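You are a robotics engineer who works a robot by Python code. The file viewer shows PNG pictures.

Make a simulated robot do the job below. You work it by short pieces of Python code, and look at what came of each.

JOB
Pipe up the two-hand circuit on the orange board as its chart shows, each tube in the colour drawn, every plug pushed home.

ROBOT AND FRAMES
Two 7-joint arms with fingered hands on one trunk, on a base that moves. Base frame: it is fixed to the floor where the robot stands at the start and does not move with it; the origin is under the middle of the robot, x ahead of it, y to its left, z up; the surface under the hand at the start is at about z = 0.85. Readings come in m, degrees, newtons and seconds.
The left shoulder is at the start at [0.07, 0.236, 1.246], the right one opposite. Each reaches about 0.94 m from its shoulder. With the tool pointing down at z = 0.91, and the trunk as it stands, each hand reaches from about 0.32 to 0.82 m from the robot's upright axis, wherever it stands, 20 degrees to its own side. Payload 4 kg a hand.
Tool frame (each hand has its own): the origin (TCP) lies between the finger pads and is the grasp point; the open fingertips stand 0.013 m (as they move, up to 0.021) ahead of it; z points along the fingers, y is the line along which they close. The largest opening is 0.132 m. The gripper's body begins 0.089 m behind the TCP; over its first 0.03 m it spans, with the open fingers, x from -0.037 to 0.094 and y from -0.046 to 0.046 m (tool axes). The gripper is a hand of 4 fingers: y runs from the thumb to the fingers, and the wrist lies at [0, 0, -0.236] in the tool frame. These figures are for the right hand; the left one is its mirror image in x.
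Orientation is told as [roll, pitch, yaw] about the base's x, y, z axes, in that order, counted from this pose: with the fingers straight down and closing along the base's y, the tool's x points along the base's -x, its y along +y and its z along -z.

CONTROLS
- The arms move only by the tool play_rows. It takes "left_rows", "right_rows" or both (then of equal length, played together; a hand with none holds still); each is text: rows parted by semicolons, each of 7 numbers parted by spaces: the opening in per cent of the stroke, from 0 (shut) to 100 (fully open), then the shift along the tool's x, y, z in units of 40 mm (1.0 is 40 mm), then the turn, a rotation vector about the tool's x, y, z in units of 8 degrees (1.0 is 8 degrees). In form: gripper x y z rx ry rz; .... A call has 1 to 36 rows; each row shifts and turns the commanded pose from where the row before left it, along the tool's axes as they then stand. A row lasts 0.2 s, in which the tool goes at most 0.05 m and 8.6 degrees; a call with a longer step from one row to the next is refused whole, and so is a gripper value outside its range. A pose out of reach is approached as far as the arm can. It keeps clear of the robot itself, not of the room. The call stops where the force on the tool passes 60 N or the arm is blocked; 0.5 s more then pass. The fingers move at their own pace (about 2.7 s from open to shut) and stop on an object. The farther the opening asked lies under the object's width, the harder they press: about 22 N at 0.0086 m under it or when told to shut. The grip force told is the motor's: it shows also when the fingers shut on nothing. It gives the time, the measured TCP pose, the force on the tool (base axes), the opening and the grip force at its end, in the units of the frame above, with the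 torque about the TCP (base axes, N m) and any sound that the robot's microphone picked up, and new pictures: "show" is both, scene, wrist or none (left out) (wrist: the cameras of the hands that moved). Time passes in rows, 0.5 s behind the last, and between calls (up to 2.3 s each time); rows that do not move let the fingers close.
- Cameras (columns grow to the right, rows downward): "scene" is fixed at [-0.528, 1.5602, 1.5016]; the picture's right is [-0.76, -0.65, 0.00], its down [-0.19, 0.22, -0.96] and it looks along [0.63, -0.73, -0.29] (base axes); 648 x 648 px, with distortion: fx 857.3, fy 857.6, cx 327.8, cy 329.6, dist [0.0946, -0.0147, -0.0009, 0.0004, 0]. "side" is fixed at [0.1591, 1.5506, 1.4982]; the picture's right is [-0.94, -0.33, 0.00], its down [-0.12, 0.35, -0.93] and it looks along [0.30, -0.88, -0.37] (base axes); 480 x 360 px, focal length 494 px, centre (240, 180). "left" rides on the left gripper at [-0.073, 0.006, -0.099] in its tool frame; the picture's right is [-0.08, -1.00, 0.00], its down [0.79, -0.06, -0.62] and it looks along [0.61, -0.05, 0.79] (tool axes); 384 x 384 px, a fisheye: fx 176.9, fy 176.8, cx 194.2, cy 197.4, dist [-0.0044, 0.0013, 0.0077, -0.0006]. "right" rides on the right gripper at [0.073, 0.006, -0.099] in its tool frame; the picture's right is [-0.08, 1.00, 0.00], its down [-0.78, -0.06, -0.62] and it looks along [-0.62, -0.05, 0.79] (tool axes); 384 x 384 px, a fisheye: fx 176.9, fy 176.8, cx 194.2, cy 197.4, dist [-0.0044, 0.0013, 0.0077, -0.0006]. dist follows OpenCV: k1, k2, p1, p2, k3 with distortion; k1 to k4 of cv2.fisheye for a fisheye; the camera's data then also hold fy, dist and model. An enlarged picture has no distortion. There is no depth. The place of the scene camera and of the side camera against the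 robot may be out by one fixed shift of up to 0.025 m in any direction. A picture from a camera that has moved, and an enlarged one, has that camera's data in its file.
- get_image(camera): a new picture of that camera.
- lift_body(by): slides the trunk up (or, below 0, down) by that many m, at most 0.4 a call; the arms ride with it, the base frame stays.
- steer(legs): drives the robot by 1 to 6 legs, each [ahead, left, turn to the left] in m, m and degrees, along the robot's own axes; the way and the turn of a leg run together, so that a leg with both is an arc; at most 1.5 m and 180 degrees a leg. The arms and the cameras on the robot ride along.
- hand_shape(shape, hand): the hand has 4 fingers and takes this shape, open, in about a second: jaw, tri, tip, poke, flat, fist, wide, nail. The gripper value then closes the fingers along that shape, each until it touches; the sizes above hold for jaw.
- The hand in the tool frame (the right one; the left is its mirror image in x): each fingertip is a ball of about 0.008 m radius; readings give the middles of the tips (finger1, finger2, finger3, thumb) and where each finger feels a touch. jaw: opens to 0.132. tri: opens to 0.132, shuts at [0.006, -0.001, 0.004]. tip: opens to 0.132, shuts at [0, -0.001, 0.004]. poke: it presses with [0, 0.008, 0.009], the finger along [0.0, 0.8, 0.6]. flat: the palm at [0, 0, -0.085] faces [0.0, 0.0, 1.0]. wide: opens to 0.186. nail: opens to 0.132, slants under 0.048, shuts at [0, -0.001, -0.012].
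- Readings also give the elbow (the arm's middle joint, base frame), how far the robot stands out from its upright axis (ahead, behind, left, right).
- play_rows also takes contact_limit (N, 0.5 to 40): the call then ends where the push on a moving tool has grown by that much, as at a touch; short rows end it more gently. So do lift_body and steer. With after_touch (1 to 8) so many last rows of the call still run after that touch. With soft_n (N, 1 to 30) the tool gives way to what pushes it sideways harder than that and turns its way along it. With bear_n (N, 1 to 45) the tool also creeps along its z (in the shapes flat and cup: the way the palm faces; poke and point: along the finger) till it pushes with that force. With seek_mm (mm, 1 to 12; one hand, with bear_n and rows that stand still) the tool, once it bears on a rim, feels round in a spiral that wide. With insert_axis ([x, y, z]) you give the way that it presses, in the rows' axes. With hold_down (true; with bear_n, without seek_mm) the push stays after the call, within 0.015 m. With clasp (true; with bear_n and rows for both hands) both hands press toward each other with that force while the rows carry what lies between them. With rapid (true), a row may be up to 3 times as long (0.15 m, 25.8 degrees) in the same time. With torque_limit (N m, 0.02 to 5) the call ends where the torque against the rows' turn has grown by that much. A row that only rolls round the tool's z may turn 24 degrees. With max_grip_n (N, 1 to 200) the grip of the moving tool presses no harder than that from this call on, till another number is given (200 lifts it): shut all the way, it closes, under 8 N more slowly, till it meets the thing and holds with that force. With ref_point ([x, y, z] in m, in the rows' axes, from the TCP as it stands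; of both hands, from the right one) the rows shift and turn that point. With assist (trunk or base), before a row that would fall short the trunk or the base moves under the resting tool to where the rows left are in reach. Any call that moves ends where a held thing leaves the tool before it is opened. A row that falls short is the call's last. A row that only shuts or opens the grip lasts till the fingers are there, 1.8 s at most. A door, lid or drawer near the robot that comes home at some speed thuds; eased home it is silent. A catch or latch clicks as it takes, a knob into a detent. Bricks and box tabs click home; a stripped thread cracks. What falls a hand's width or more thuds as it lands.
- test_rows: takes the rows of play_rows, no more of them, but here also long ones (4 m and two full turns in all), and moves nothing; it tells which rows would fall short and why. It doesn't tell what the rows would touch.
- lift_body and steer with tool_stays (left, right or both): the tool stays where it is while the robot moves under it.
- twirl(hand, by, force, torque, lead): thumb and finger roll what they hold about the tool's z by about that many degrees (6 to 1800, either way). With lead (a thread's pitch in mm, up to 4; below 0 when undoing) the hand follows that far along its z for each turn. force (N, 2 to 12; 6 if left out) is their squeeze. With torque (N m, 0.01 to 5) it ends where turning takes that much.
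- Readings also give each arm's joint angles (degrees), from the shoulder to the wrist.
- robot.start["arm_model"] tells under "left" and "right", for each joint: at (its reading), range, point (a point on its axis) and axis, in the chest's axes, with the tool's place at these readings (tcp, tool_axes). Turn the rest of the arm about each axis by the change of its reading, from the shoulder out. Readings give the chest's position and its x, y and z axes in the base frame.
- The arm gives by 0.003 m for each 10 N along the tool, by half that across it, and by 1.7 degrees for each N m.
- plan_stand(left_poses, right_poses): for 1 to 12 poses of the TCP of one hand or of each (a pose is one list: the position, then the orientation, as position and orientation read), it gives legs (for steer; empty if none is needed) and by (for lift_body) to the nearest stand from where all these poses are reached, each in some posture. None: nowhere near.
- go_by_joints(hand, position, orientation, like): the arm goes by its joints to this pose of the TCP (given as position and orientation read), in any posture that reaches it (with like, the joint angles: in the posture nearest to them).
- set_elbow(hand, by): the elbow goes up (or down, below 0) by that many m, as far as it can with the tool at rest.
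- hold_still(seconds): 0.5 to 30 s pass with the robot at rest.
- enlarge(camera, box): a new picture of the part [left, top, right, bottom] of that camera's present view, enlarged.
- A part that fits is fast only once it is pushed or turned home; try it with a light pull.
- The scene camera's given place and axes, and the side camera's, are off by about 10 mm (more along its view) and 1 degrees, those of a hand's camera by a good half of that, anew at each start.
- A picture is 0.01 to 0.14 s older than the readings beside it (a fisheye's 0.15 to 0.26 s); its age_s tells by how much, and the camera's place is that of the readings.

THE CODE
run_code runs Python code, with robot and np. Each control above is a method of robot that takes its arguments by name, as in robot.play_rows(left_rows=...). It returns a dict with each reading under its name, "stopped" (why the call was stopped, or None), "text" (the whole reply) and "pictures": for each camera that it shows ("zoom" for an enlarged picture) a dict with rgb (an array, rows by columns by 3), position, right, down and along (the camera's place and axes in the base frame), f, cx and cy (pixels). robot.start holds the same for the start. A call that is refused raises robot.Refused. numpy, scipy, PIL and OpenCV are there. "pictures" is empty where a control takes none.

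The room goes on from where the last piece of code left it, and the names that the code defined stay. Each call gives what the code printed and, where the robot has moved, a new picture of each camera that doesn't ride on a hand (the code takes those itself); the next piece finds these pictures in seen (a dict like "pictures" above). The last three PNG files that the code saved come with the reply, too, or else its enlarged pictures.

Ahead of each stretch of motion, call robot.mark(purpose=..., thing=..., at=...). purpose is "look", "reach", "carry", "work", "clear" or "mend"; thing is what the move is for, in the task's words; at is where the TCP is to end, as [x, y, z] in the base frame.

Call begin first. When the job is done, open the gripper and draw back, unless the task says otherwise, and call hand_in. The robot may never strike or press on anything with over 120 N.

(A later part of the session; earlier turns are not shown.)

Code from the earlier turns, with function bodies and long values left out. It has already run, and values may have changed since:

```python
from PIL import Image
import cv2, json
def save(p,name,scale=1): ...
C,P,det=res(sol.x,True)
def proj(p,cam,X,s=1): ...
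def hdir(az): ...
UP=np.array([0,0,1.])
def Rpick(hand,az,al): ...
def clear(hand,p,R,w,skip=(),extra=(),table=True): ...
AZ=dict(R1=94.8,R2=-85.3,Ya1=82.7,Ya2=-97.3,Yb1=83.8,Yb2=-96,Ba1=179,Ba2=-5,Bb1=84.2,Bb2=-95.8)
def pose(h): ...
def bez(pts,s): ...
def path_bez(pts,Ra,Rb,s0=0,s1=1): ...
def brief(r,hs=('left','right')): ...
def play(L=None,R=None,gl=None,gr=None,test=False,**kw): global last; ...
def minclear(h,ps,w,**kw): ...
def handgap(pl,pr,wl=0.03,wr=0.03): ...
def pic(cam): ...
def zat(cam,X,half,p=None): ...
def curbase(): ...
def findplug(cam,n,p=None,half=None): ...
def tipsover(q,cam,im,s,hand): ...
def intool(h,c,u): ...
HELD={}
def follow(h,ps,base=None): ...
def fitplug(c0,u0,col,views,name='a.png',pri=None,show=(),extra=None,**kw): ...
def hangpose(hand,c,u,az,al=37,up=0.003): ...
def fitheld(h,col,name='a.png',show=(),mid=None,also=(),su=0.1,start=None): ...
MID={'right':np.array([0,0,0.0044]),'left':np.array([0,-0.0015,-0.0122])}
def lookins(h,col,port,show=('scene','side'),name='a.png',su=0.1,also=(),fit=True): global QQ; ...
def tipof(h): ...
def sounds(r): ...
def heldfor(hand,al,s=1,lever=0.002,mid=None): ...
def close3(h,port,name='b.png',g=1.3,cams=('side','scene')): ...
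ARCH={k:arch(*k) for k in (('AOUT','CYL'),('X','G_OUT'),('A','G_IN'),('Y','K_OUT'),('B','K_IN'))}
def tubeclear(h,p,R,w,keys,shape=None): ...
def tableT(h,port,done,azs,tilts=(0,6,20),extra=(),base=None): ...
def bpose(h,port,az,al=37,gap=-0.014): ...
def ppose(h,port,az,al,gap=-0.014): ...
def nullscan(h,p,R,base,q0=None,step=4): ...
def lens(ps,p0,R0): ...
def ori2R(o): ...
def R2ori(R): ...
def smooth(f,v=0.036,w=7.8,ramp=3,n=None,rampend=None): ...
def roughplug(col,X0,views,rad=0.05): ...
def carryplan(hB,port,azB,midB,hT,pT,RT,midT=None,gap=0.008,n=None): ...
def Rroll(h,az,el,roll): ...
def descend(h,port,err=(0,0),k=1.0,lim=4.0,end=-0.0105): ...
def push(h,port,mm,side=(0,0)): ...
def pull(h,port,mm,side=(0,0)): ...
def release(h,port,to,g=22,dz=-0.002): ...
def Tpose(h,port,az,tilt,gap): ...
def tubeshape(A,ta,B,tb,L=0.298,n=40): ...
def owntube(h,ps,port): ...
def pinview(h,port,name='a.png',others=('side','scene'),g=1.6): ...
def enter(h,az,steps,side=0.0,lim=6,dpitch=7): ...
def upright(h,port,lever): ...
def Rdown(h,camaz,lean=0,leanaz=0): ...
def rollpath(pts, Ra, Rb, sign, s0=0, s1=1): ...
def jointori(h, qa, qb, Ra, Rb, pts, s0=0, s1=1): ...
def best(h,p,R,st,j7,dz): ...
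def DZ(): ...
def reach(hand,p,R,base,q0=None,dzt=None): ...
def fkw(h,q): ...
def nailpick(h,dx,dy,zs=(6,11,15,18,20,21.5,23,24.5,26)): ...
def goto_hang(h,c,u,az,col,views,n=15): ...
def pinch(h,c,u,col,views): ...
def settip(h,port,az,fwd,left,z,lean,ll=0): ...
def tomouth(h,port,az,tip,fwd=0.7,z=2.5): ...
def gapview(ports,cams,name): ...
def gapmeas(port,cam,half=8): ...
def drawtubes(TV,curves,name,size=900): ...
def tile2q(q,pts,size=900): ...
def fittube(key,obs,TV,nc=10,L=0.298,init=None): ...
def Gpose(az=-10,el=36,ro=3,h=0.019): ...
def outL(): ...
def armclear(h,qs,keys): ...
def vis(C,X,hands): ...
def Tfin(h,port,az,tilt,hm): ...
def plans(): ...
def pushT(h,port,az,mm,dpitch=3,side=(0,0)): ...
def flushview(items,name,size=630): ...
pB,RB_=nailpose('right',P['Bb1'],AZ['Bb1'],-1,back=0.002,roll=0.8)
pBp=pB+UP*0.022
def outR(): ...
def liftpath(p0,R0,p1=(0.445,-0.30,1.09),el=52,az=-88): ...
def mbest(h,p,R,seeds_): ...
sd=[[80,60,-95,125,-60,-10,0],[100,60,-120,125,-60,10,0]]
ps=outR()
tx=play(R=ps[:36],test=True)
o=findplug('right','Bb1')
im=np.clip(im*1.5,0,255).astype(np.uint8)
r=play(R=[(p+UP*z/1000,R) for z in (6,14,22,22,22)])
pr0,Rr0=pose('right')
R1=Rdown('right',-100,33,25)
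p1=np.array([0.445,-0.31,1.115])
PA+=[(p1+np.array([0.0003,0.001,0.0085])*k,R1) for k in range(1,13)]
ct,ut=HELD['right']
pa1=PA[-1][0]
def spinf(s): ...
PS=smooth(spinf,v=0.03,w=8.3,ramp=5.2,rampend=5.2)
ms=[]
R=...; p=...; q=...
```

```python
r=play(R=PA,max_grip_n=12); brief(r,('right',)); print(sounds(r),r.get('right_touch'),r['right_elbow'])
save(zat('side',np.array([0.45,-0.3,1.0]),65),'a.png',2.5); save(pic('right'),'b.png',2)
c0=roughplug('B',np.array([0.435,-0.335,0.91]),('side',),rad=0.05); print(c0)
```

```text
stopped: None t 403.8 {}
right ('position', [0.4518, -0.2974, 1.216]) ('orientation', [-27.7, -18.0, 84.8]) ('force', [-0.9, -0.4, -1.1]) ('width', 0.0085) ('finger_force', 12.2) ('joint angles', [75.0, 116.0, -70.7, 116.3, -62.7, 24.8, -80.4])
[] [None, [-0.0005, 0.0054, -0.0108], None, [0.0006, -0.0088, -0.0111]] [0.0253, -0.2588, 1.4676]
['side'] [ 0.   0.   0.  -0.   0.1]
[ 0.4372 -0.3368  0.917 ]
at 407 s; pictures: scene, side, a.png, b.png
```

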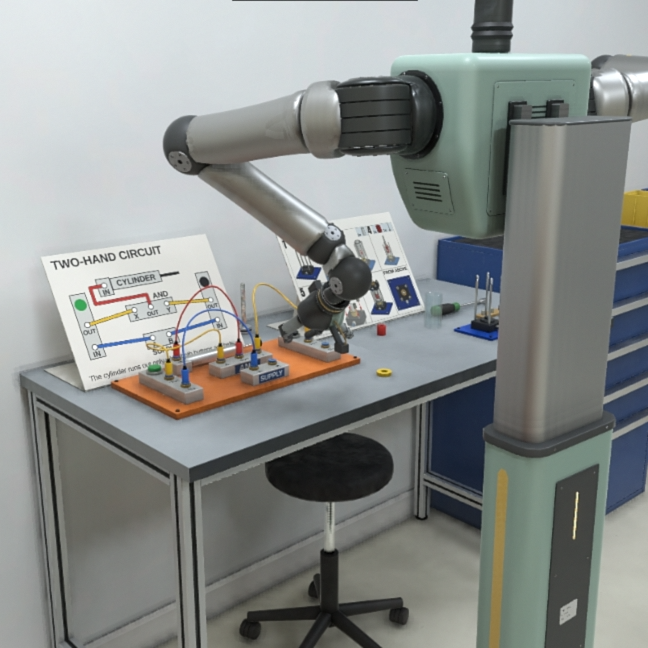

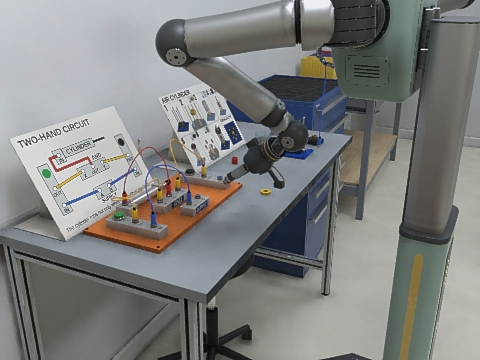

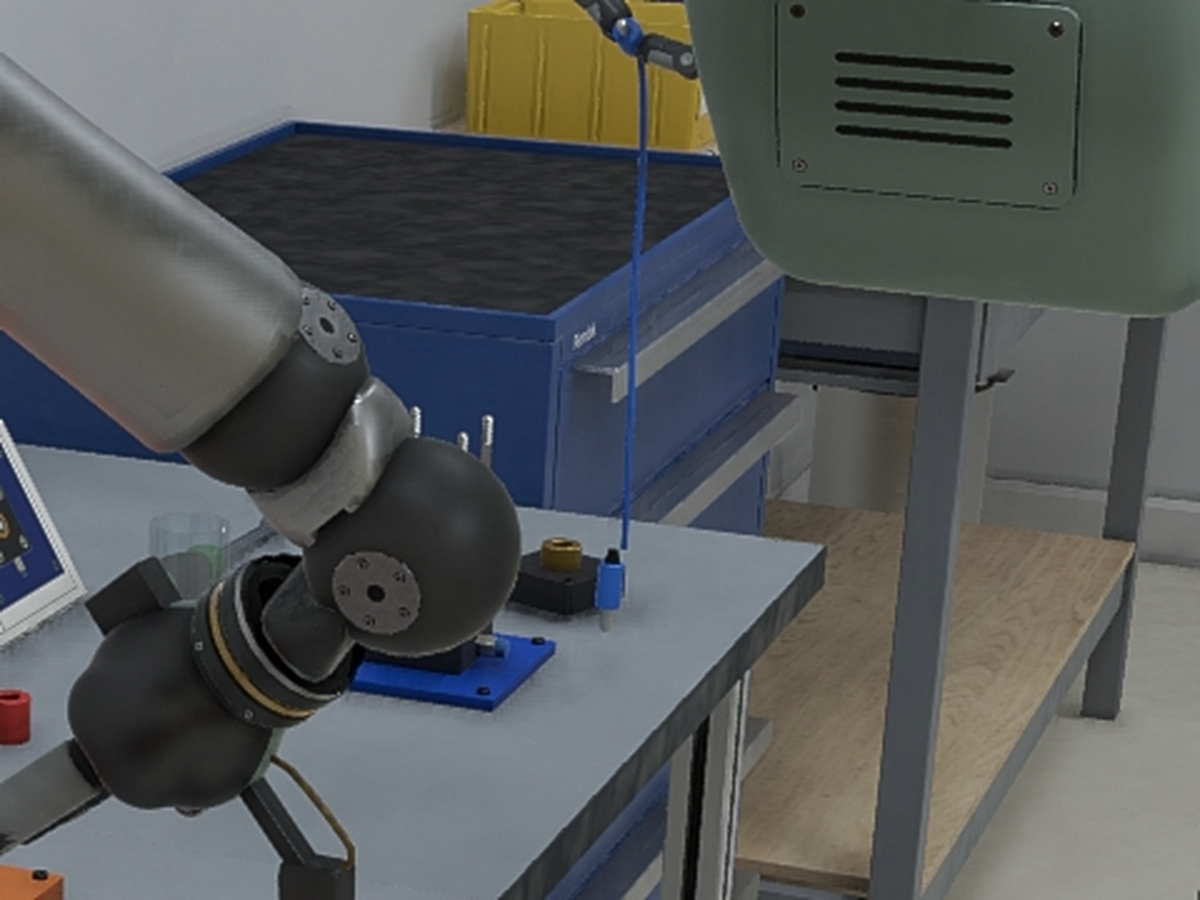

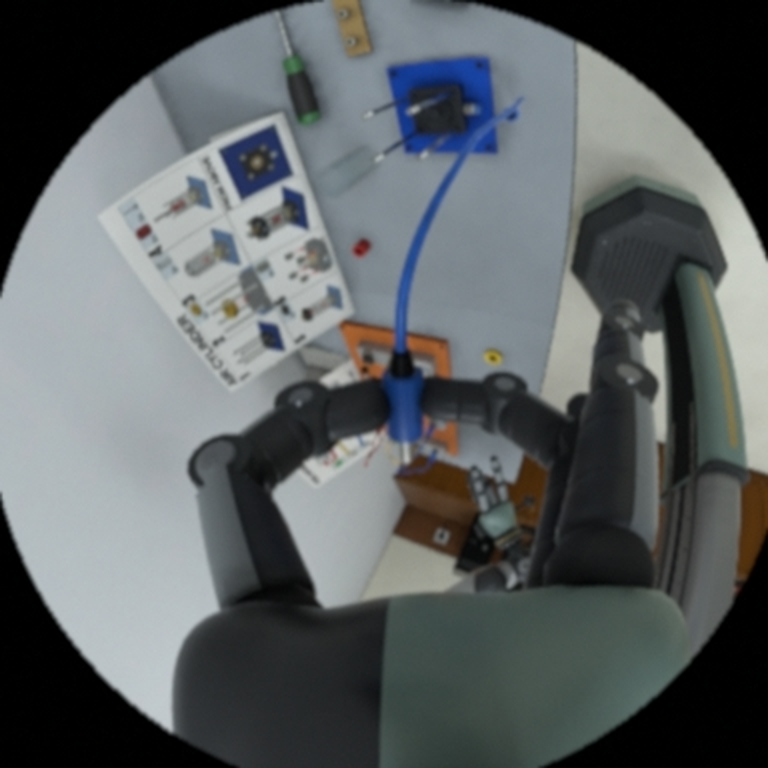

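```python
d=pose('right')[0]-pa1; ps=[(p+d*(1-(i+1)/len(PS)),R) for i,(p,R) in enumerate(PS)]; ps+=[ps[-1]]*2
tx=play(R=ps,test=True); print(tx[:80],lens(ps,*pose('right'))); assert tx.startswith('every')
r=play(R=ps); brief(r,('right',)); print(sounds(r),r.get('right_touch'))
robot.mark(purpose='reach',thing='hanging plug of the second blue tube',at=[0.60,0.205,0.90])
last=robot.hold_still(seconds=4)
cs=[roughplug('B',np.array([0.602,0.205,0.90]),('left','side'),rad=0.04) for i in range(4)]; print(cs)
save(pic('left'),'b.png',2.5)
c,u,Q=fitplug(cs[-1],-UP,'B',['left','side'],show=('scene',))
```

```text
every row is in reach
right fingertips at the last pose, as now bent (base frame (np.float64(0.021428019234650684), np.float64(8.073909229768327))
stopped: None t 417.4 {}
right ('position', [0.5977, 0.1554, 1.1677]) ('orientation', [0.4, 48.1, -91.8]) ('force', [-0.2, 0.4, -0.2]) ('width', 0.0081) ('finger_force', 12.2) ('joint angles', [75.3, 55.6, -78.2, 118.5, -53.4, 19.7, 148.8])
[] [None, [-0.0003, 0.0054, -0.0103], None, [-0.0002, -0.0082, -0.0113]]
['left', 'side'] [-0.1  0.4  0.1  0.5 -0.1  0.1 -0. ]
['left', 'side'] [-0.1  0.4  0.1  0.5 -0.1  0.1 -0. ]
['left', 'side'] [-0.1  0.4  0.1  0.5 -0.1  0.1 -0. ]
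['left', 'side'] [-0.1  0.4  0.1  0.5 -0.1  0.1 -0. ]
[array([0.5932, 0.2109, 0.8965]), array([0.5932, 0.2109, 0.8965]), array([0.5932, 0.2109, 0.8965]), array([0.5932, 0.2109, 0.8965])]
plug [0.593  0.2117 0.8987] az -82.4 el -87.8 [77, 70, array([ 0.028, -0.026])] med 0.10
at 422 s; pictures: scene, side, b.png, a.png
```

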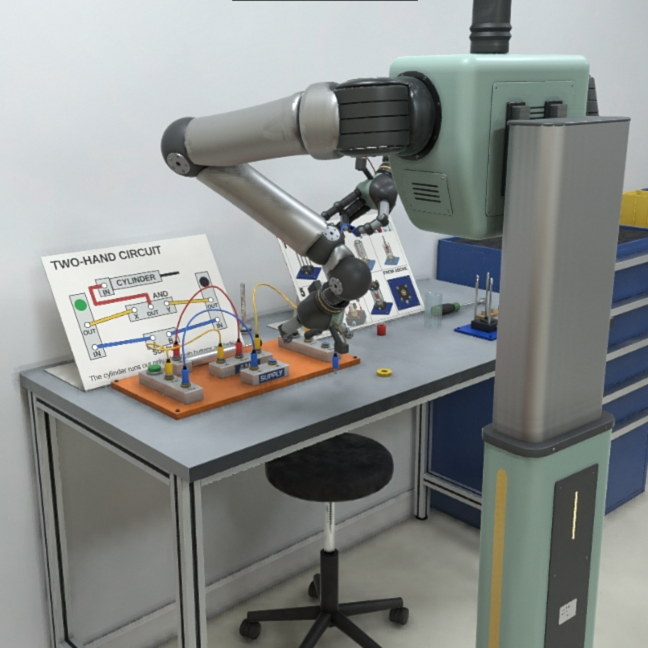

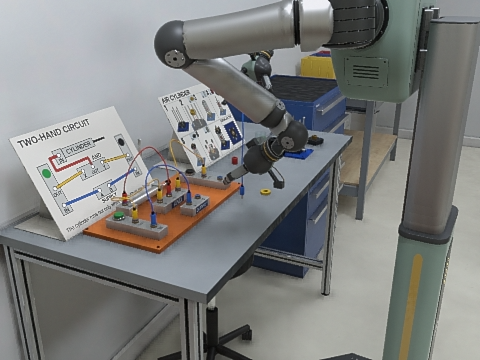

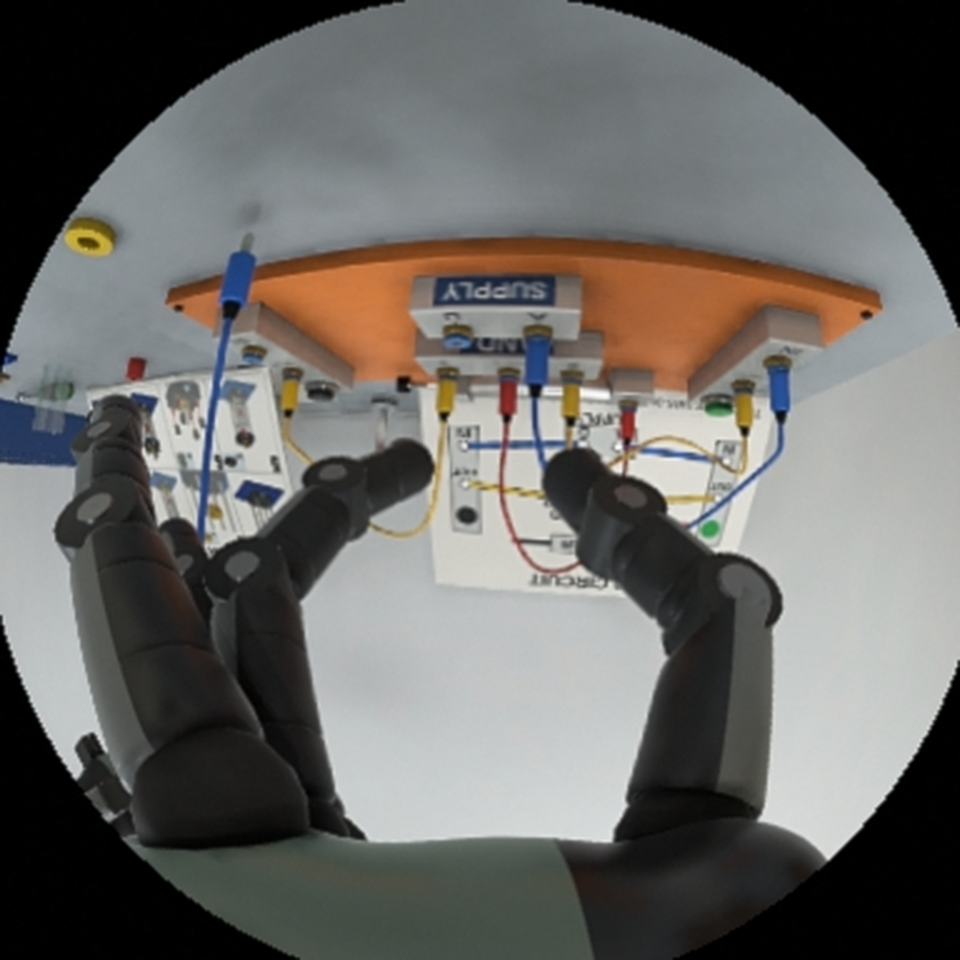

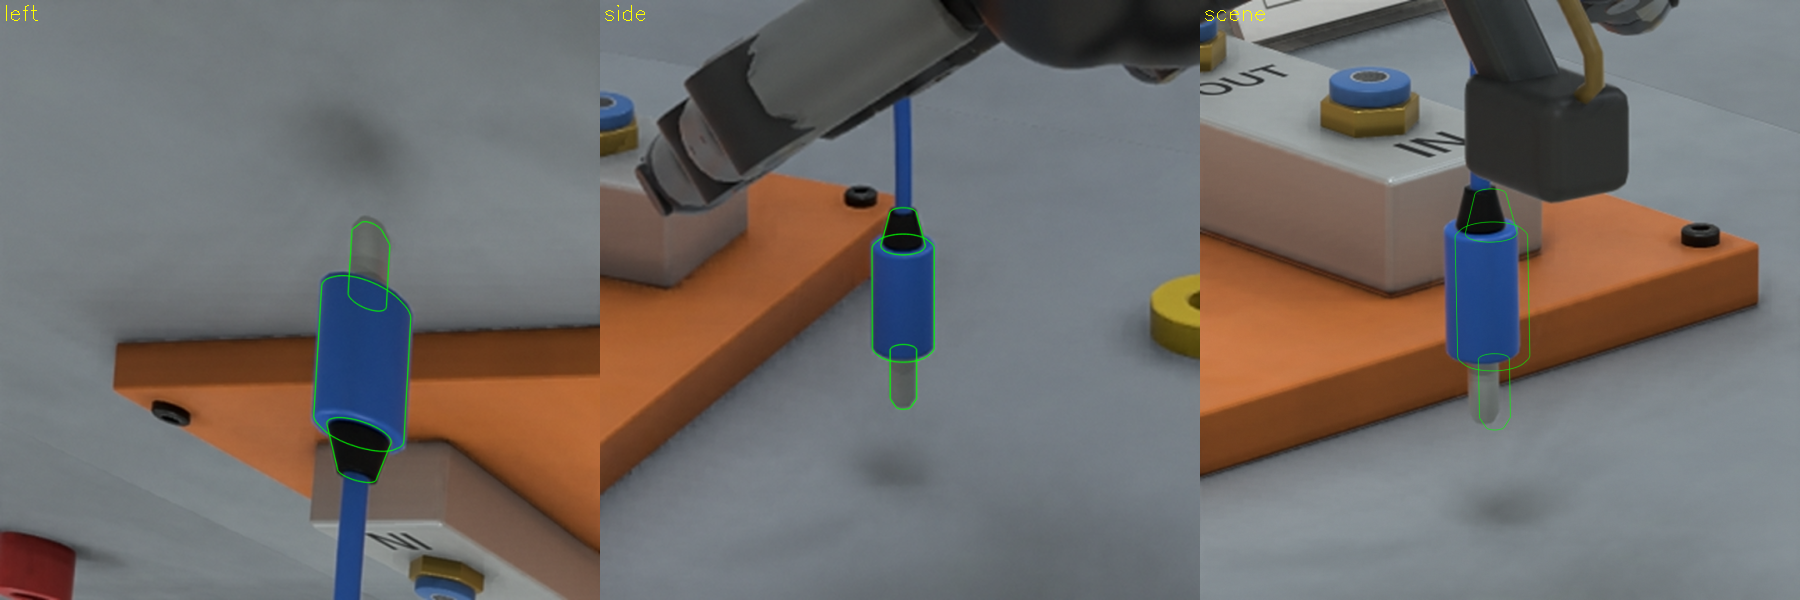

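```python
c,u,Q=fitplug(c+np.array([-0.002,0.005,0.002]),u,'B',['left','side','scene'],show=('right',))
ARCH['hang']=c+np.linspace(-0.027,0.26,60)[:,None]*(-u)
azH=-12; p0_,R0_=pose('left'); pb,Rb_=hangpose('left',c,u,azH,al=37,up=0.003)
ps=smooth(path_bez([p0_,np.array([0.53,0.29,0.96]),pb-hdir(azH)*0.075+UP*0.015,pb-hdir(azH)*0.035,pb],R0_,Rb_,0,0.7),ramp=2,rampend=6,n=14)
print([tubeclear('left',*x,0.031,['hang'])[0] for x in ps],minclear('left',ps,0.03),follow('left',ps),min(handgap(x,pose('right')) for x in ps)); print(play(L=ps,test=True)[:200])
```

```text
plug [0.593  0.2118 0.8986] az -88.9 el -88.0 [77, 71, 31, array([ 0.028, -0.028, -0.101])] med 0.09
[42, 44, 49, 56, 63, 56, 50, 43, 33, 24, 15, 11, 10, 10] (np.float64(33.0), 'ring', 'idle', 12) ([10, 11, 13, 15, 17, 20, 23, 26, 29, 31, 33, 34, 35, 35], array([ 47.,  23., -98., 109., -35., -80.,  42.])) (115, 'wrist', 'act')
every row is in reach
left fingertips at the last pose, as now bent (base frame): [[0.544, 0.118, 0.905], [0.589, 0.19, 0.902], [0.582, 0.112, 0.931], [0.597, 0.236, 0.902]]
at 422 s; pictures: scene, side, a.png
```

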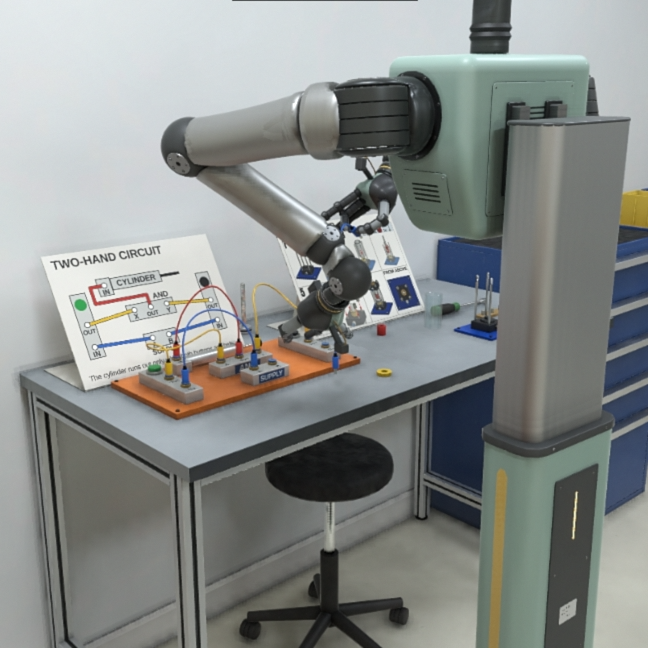

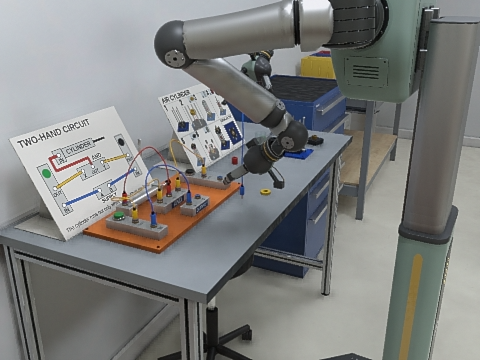

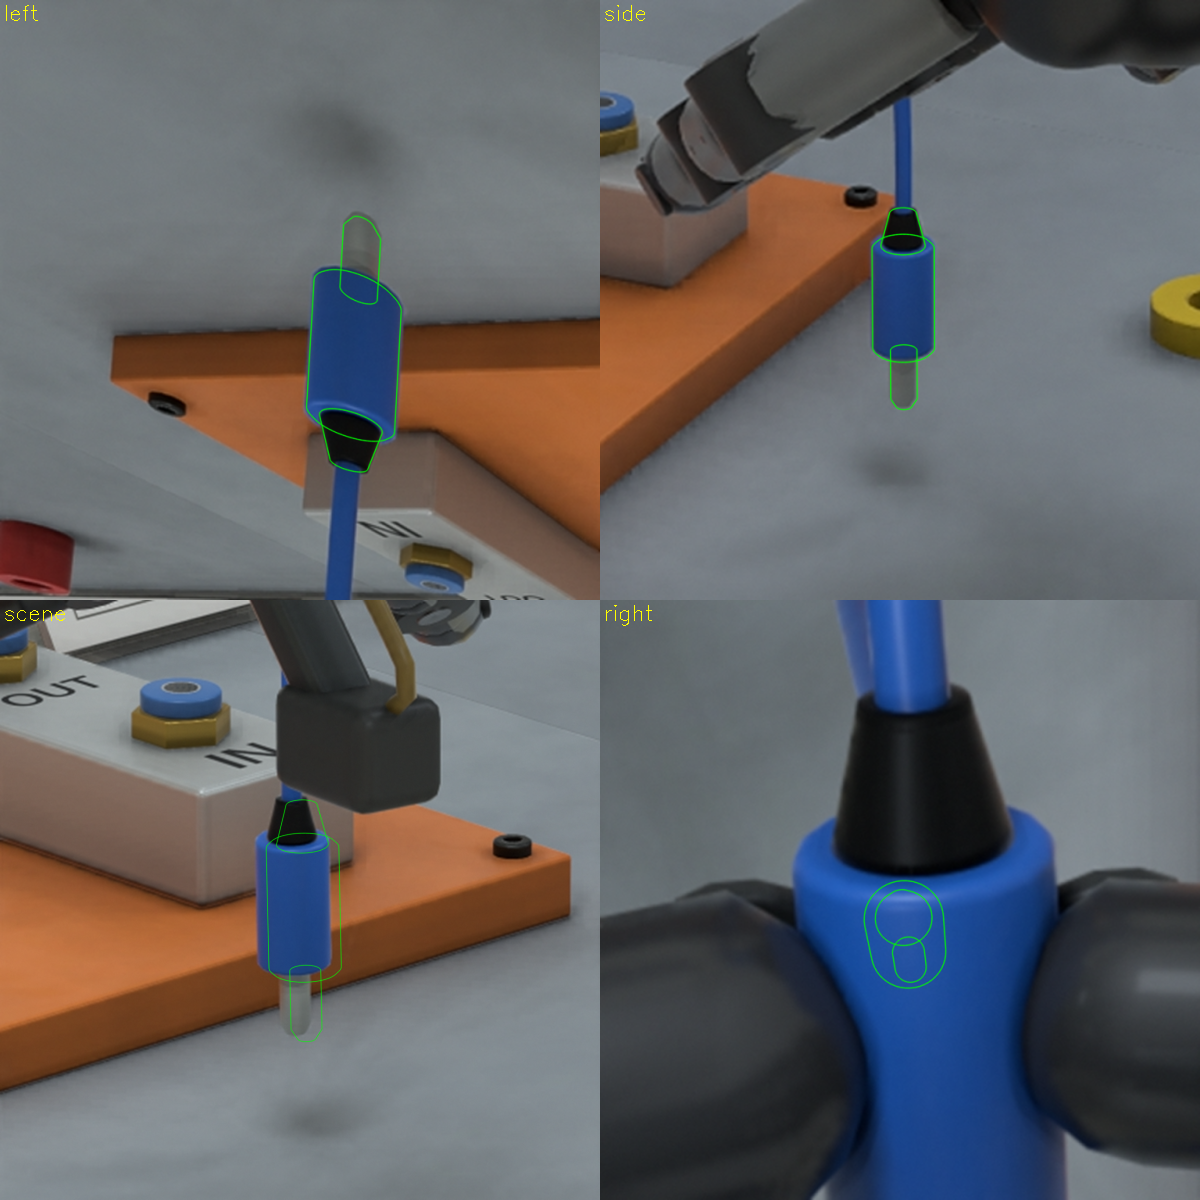

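```python
c=c+np.array([-0.0008,0.003,0.0012]); pb,Rb_=hangpose('left',c,u,azH,al=37,up=0.003)
ps=smooth(path_bez([p0_,np.array([0.53,0.29,0.96]),pb-hdir(azH)*0.075+UP*0.015,pb-hdir(azH)*0.035,pb],R0_,Rb_,0,0.7),ramp=2,rampend=6,n=13); ps+=[ps[-1]]*2
r=play(L=ps,gl=23); brief(r,('left',))
c,u,Q=fitplug(c,u,'B',['left','side'],show=('scene',),su=0.1); p,R=pose('left'); ct,ut=intool('left',c,u); d=ct-np.array([0,-0.0008,0.0043])
print('in tool',(ct*1000).round(1),'along %.1f across %.1f side %.1f'%(d@ut*1000,d@np.cross([0,1,0],ut)*1000,d[1]*1000))
```

```text
stopped: None t 424.8 {}
left ('position', [0.5898, 0.2137, 0.9058]) ('orientation', [2.3, 37.3, 169.5]) ('force', [-0.2, 0.3, -0.6]) ('width', 0.0319) ('finger_force', 0.0) ('joint angles', [45.7, 25.5, -98.7, 111.1, -27.1, -81.1, 34.4])
plug [0.5911 0.2154 0.8992] az -69.8 el -87.5 [81, 39, array([-0.021, -0.099])] med 0.05
in tool [-3.2 -2.1  5.8] along 3.1 across -1.7 side -1.3
at 425 s; pictures: scene, side, a.png
```

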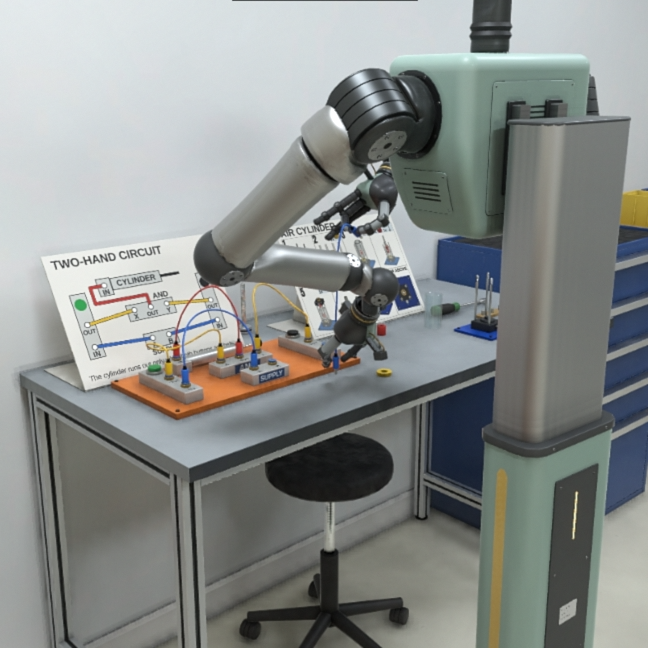

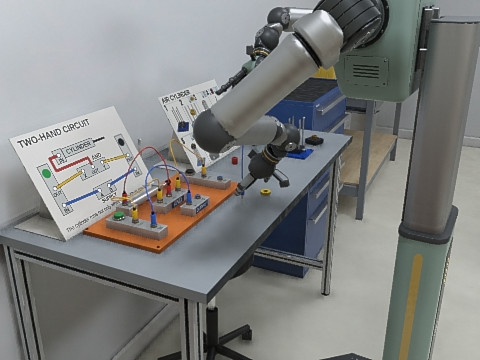

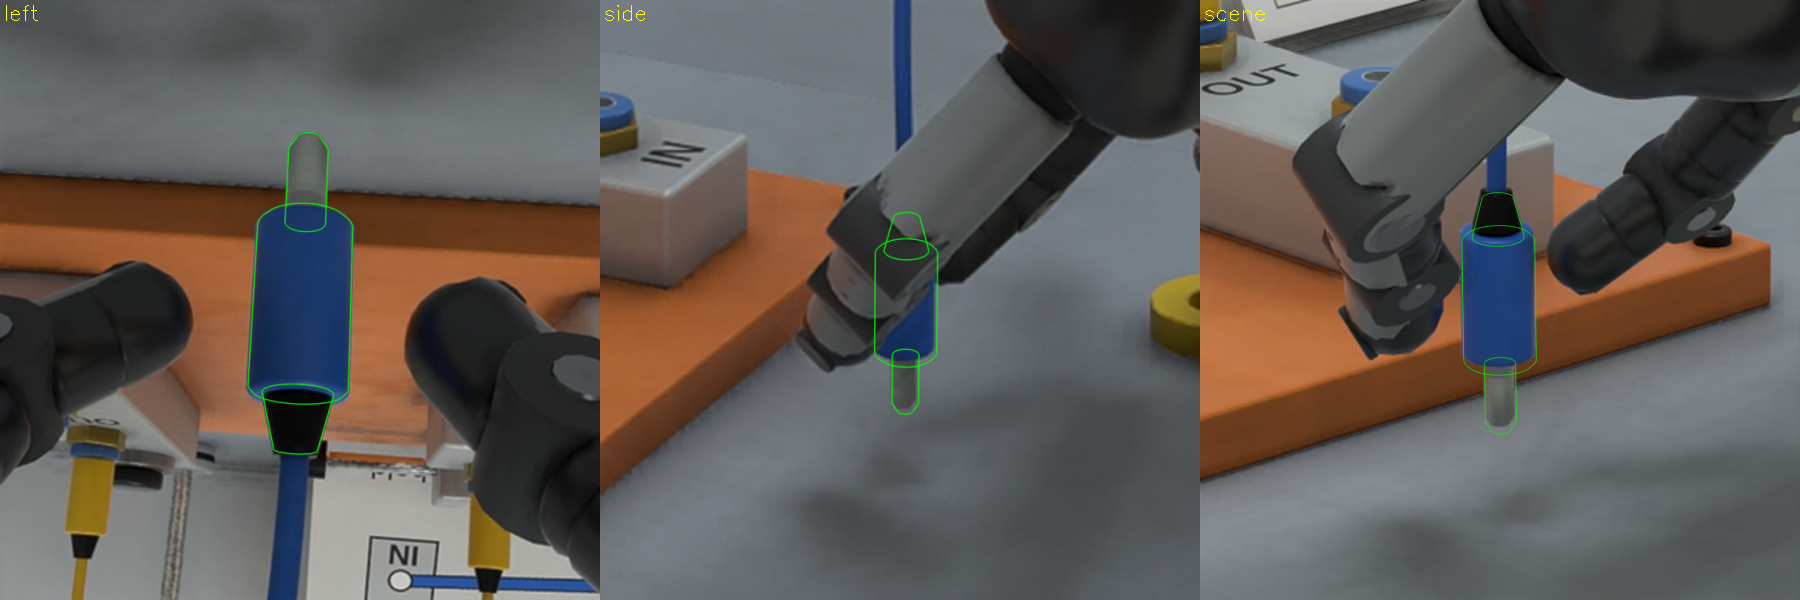

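```python
c,u=pinch('left',c,u,'B',['left','side'])
ARCH[('Y','K_OUT')]=np.array([bez([P['Y']+UP*0.034,P['Y']+np.array([0.0,0.0,0.16]),(0.83,0.20,1.10),(0.77,0.13,0.98),P['K_OUT']+UP*0.034],s) for s in np.linspace(0,1,41)])
CL,CR=carryplan('left','B',24,[(0.61,0.225,0.96),(0.665,0.265,0.97)],'right',(0.695,0.15,1.11),Rpick('right',80,32),[(0.645,0.15,1.185)],n=11)
fitheld('right','B',name='b.png',su=0.1,show=('scene',));
```

```text
stopped: None t 426.9 {}
left ('position', [0.5899, 0.2137, 0.9058]) ('orientation', [2.4, 37.4, 169.5]) ('force', [0.0, -0.8, -0.7]) ('width', 0.0125) ('finger_force', 6.5) ('joint angles', [45.7, 25.5, -98.7, 111.1, -27.1, -81.1, 34.5])
[None, [0.0002, 0.0067, 0.0031], None, [0.0, -0.0067, 0.0026]]
plug [0.5912 0.2152 0.8999] az -48.9 el -88.4 [78, 33, array([-0.002, -0.055])] med 0.04
(array([-0.0028, -0.0019,  0.0052]), array([-0.59  , -0.0167,  0.8072]))
11 cone gap [272, 264, 253, 240, 230, 223, 217, 217, 220, 223, 224]
clear B (np.float64(22.6), 'plugA', 'tip', 10) T (np.float64(147.0), 'chart2c', 'idle', 10) tubes (28, 'A3', 'act') (83, 'Y24', 'idle')
hands (61, 'wrist', 'act') ([34, 32, 30, 26, 22, 19, 16, 15, 16, 17, 18], array([ 28.,  21., -63.,  99., -13., -97.,  17.])) ([25, 26, 26, 26, 26, 27, 27, 27, 27, 27, 27], array([ 54.,  44., -60.,  94., -56.,  20., 132.]))
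every row is in reach
left fingertips at the last pose, as now bent (base frame): [[0.729, 0.202, 0.932], [0.716, 0.28, 0.939], [0.763, 0.217, 0.959], [0.704, 0.304, 0.94]]
right fingertips at the last pose, as now bent (base frame): [[0.782, 0.146, 1.13], [0.703, 0.139, 1.116], [0.77, 0.126, 1.089], [0.678, 0.141, 1.117]]
plug [0.5967 0.1457 1.1751] az -92.9 el -36.8 [53, array([-0.03])] med 0.05
held right [ -0.3  -1.1 -12.1] [-0.98  -0.015 -0.196] alpha 101.3 skew -0.9
at 427 s; pictures: scene, side, a.png, b.png
```

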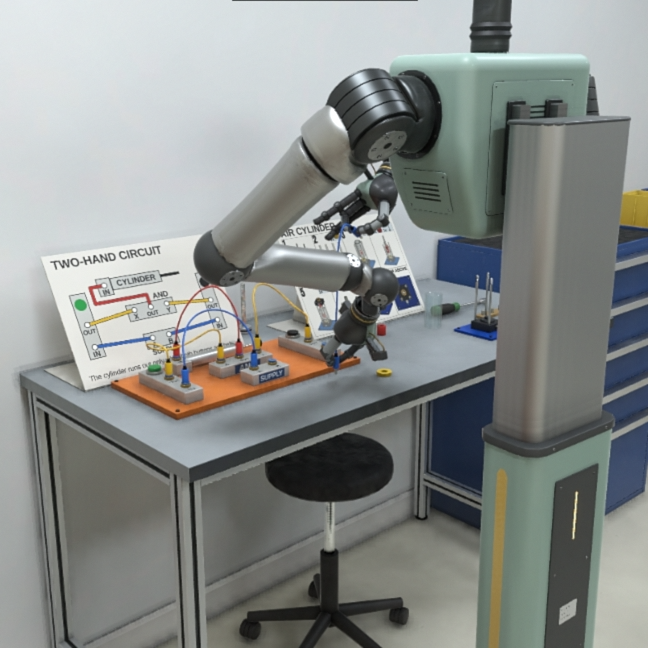

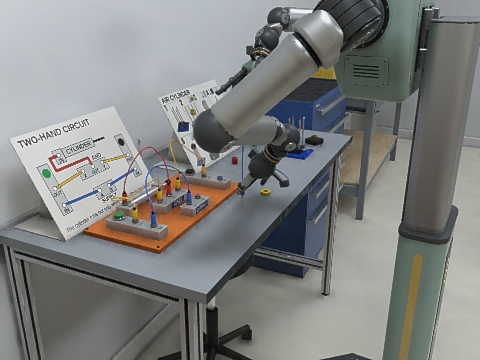

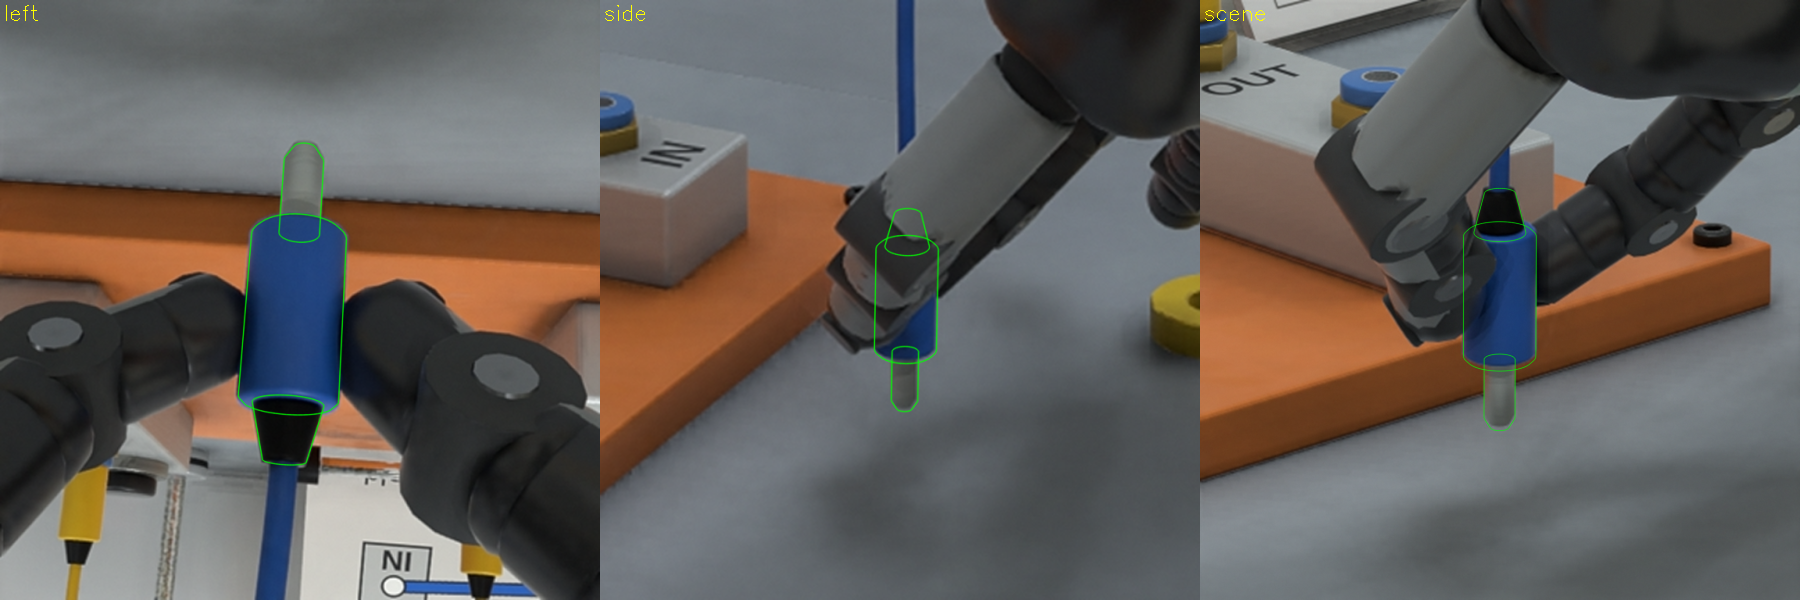

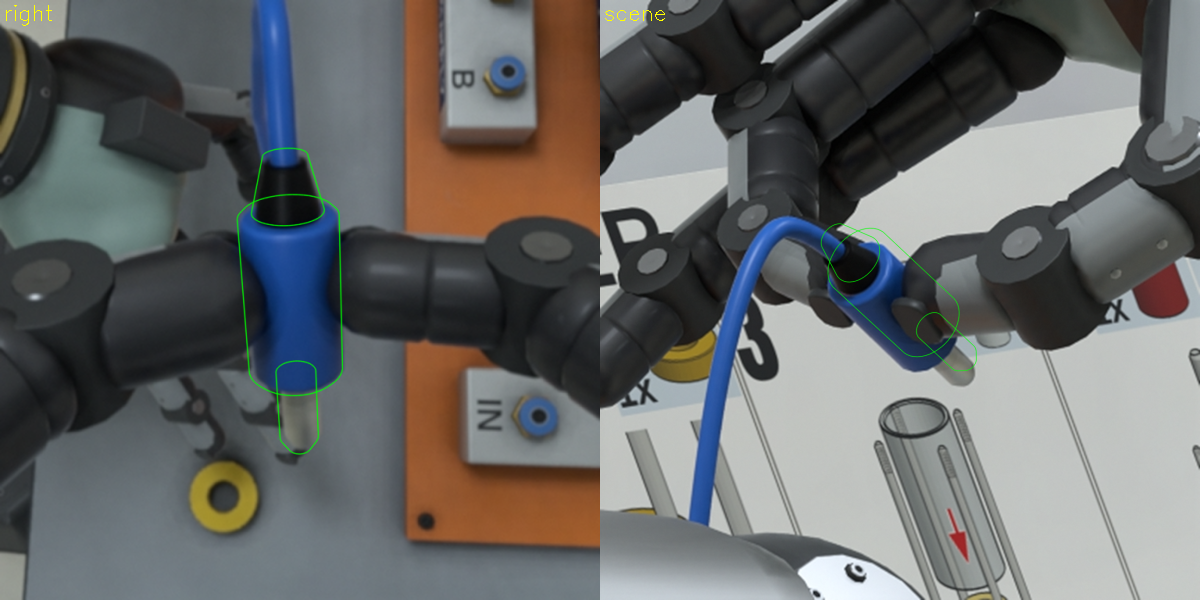

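```python
HELD['left']=(HELD['left'][0]+np.array([0.0008,0.0005,0.0006]),HELD['left'][1])
CL,CR=carryplan('left','B',24,[(0.61,0.225,0.96),(0.665,0.265,0.97)],'right',(0.695,0.15,1.11),Rpick('right',80,30),[(0.645,0.15,1.185)],n=11)
robot.mark(purpose='carry',thing='blue tube plug to SUPPLY B',at=[float(v) for v in CL[-1][0]])
r=play(L=CL,R=CR,max_grip_n=12); brief(r); print(sounds(r),r.get('left_touch'),r.get('right_touch'),r['left_elbow'])
c,u=lookins('left','B','B',fit=False,show=('scene','side'),name='b.png'); close3('left','B',name='a.png')
```

```text
11 cone gap [269, 262, 250, 238, 228, 220, 215, 214, 217, 221, 222]
clear B (np.float64(22.8), 'plugA', 'tip', 10) T (np.float64(147.2), 'chart2c', 'idle', 10) tubes (28, 'A3', 'act') (82, 'Y24', 'idle')
hands (62, 'wrist', 'act') ([34, 32, 30, 26, 22, 19, 16, 15, 16, 17, 18], array([ 28.,  21., -63.,  99., -13., -97.,  17.])) ([25, 26, 26, 26, 27, 27, 28, 28, 28, 28, 28], array([ 52.,  44., -58.,  93., -56.,  21., 130.]))
every row is in reach
left fingertips at the last pose, as now bent (base frame): [[0.728, 0.202, 0.932], [0.715, 0.28, 0.94], [0.761, 0.217, 0.959], [0.703, 0.304, 0.94]]
right fingertips at the last pose, as now bent (base frame): [[0.782, 0.146, 1.13], [0.702, 0.138, 1.116], [0.77, 0.127, 1.089], [0.677, 0.141, 1.117]]
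stopped: None t 429.8 {}
left ('position', [0.7065, 0.2901, 0.9418]) ('orientation', [1.0, 36.1, -153.9]) ('force', [0.6, -0.7, 0.1]) ('width', 0.0126) ('finger_force', 12.1) ('joint angles', [26.5, 20.6, -58.7, 100.8, -23.7, -98.2, 24.0])
right ('position', [0.6955, 0.1487, 1.1095]) ('orientation', [0.6, 59.9, -99.7]) ('force', [0.2, 0.2, 0.3]) ('width', 0.0077) ('finger_force', 11.8) ('joint angles', [65.1, 49.3, -79.8, 97.3, -39.5, 25.3, 139.0])
[] [None, [-0.0005, 0.0075, 0.0047], None, [0.0004, -0.0061, 0.0022]] [None, [-0.0001, 0.0049, -0.0103], None, [0.0, -0.0088, -0.0112]] [0.457, 0.5669, 1.1346]
tip-port mm [-0.9  2.1  8. ] lean deg [-0.1  0.1]
at 430 s; pictures: scene, side, b.png, a.png
```

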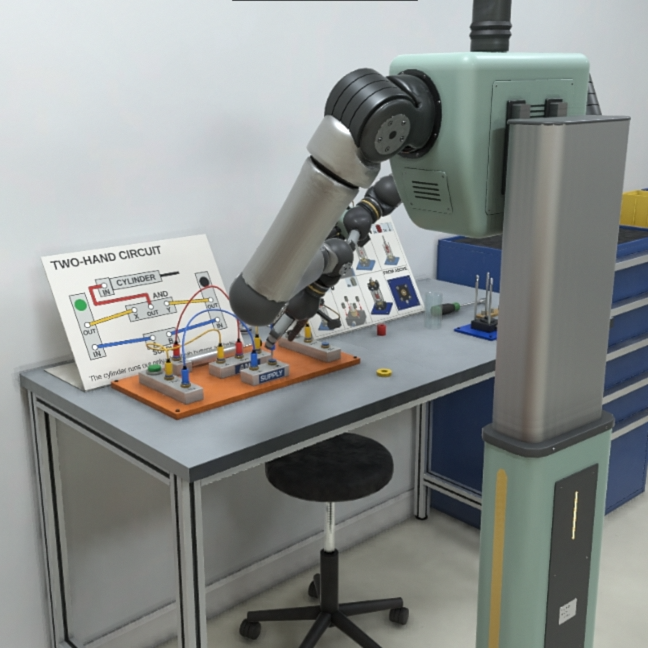

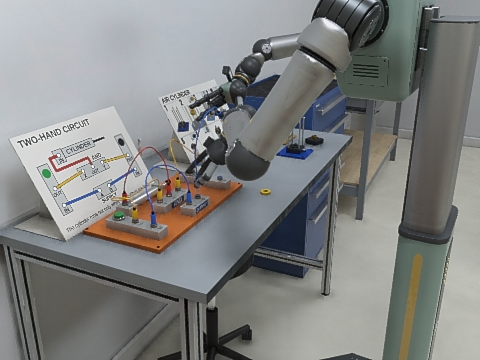

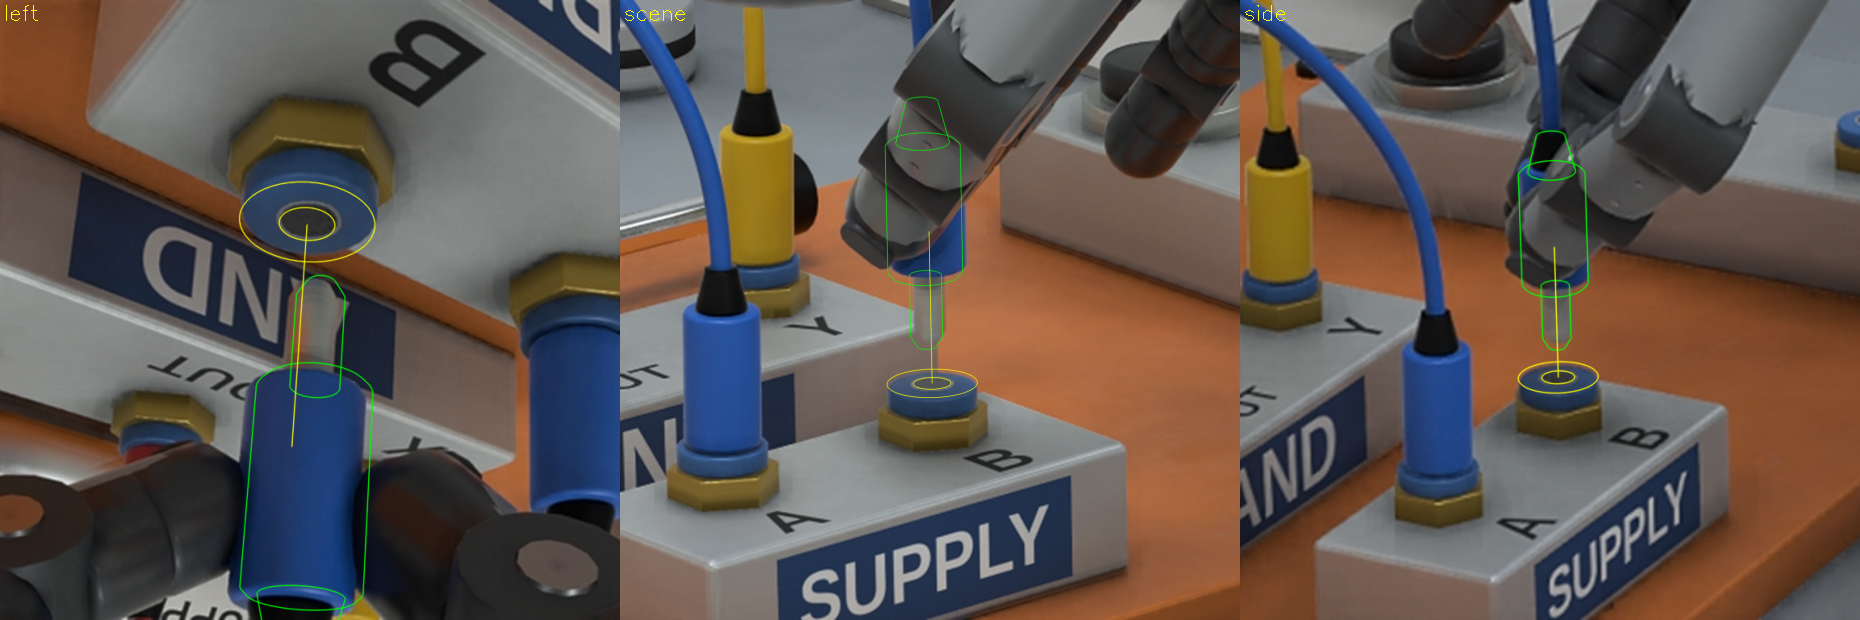

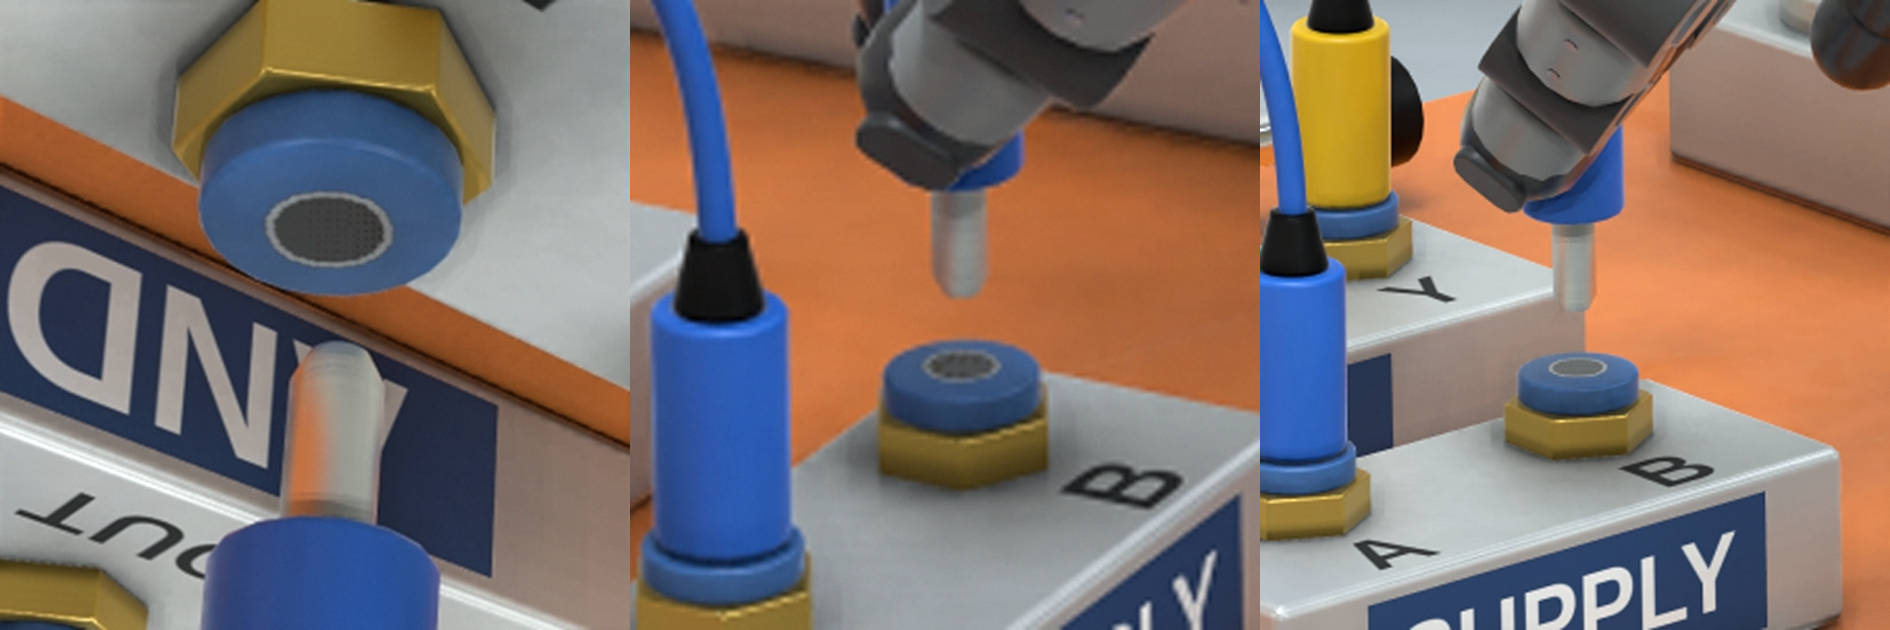

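```python
settip('left','B',24,0.0,1.1,8.7,0.0,0.3)
r=descend('left','B',k=0.5)
close3('left','B',name='b.png')
tip,u=tipof('left')
if r['stopped'] and (tip-P['B'])[2]<-0.0035:
    r=push('left','B',14+(tip-P['B'])[2]*1000+9.5,side=(0.0,0.0012)); print(clear('left',*pose('left'),0.012,skip=('B',)))
    t=[gapmeas('B','side',7),gapmeas('B','scene',8)]; Image.fromarray(np.hstack(t)).save('a.png')
```

```text
(array([-0.0017, -0.0001,  0.0052]), array([-0.589 , -0.0193,  0.8079]))
stopped: stopped in row 12 (left hand): the force on the tool changed by as much as was asked; the commanded pose now lies on the row's line, as far along as the tool got t 432.8 {}
left ('position', [0.7083, 0.2901, 0.9283]) ('orientation', [1.0, 36.1, -153.9]) ('force', [-0.6, -0.3, -0.1]) ('width', 0.0127) ('finger_force', 11.7) ('joint angles', [27.5, 20.8, -61.0, 98.6, -23.2, -96.3, 25.7])
["stopped in row 12 (left hand): the force on the tool changed by as much as was asked; the commanded pose now lies on the row's line, as far along as the tool got"]
tip-port [ 1.4  1.  -4.8]
stopped: None t 435.6 {'heard': 'snap'}
left ('position', [0.7069, 0.2885, 0.9161]) ('orientation', [1.4, 36.5, -153.4]) ('force', [-1.2, 2.5, 18.2]) ('width', 0.0134) ('finger_force', 21.5) ('joint angles', [28.7, 21.0, -63.5, 96.6, -22.5, -94.4, 27.4])
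['heard: snap'] [-0.85, 3.12, 17.98] [None, [0.0003, 0.0068, 0.0033], None, [-0.0002, -0.0066, 0.0027]]
[(np.float64(15.7), 'SUP', 'tip'), (np.float64(21.4), 'plugA', 'act'), (np.float64(21.6), 'A', 'tip')]
B side px/mm vertical 12.25 (900, 1200, 3)
B scene px/mm vertical 9.74 (900, 900, 3)
at 436 s; pictures: scene, side, b.png, a.png
```

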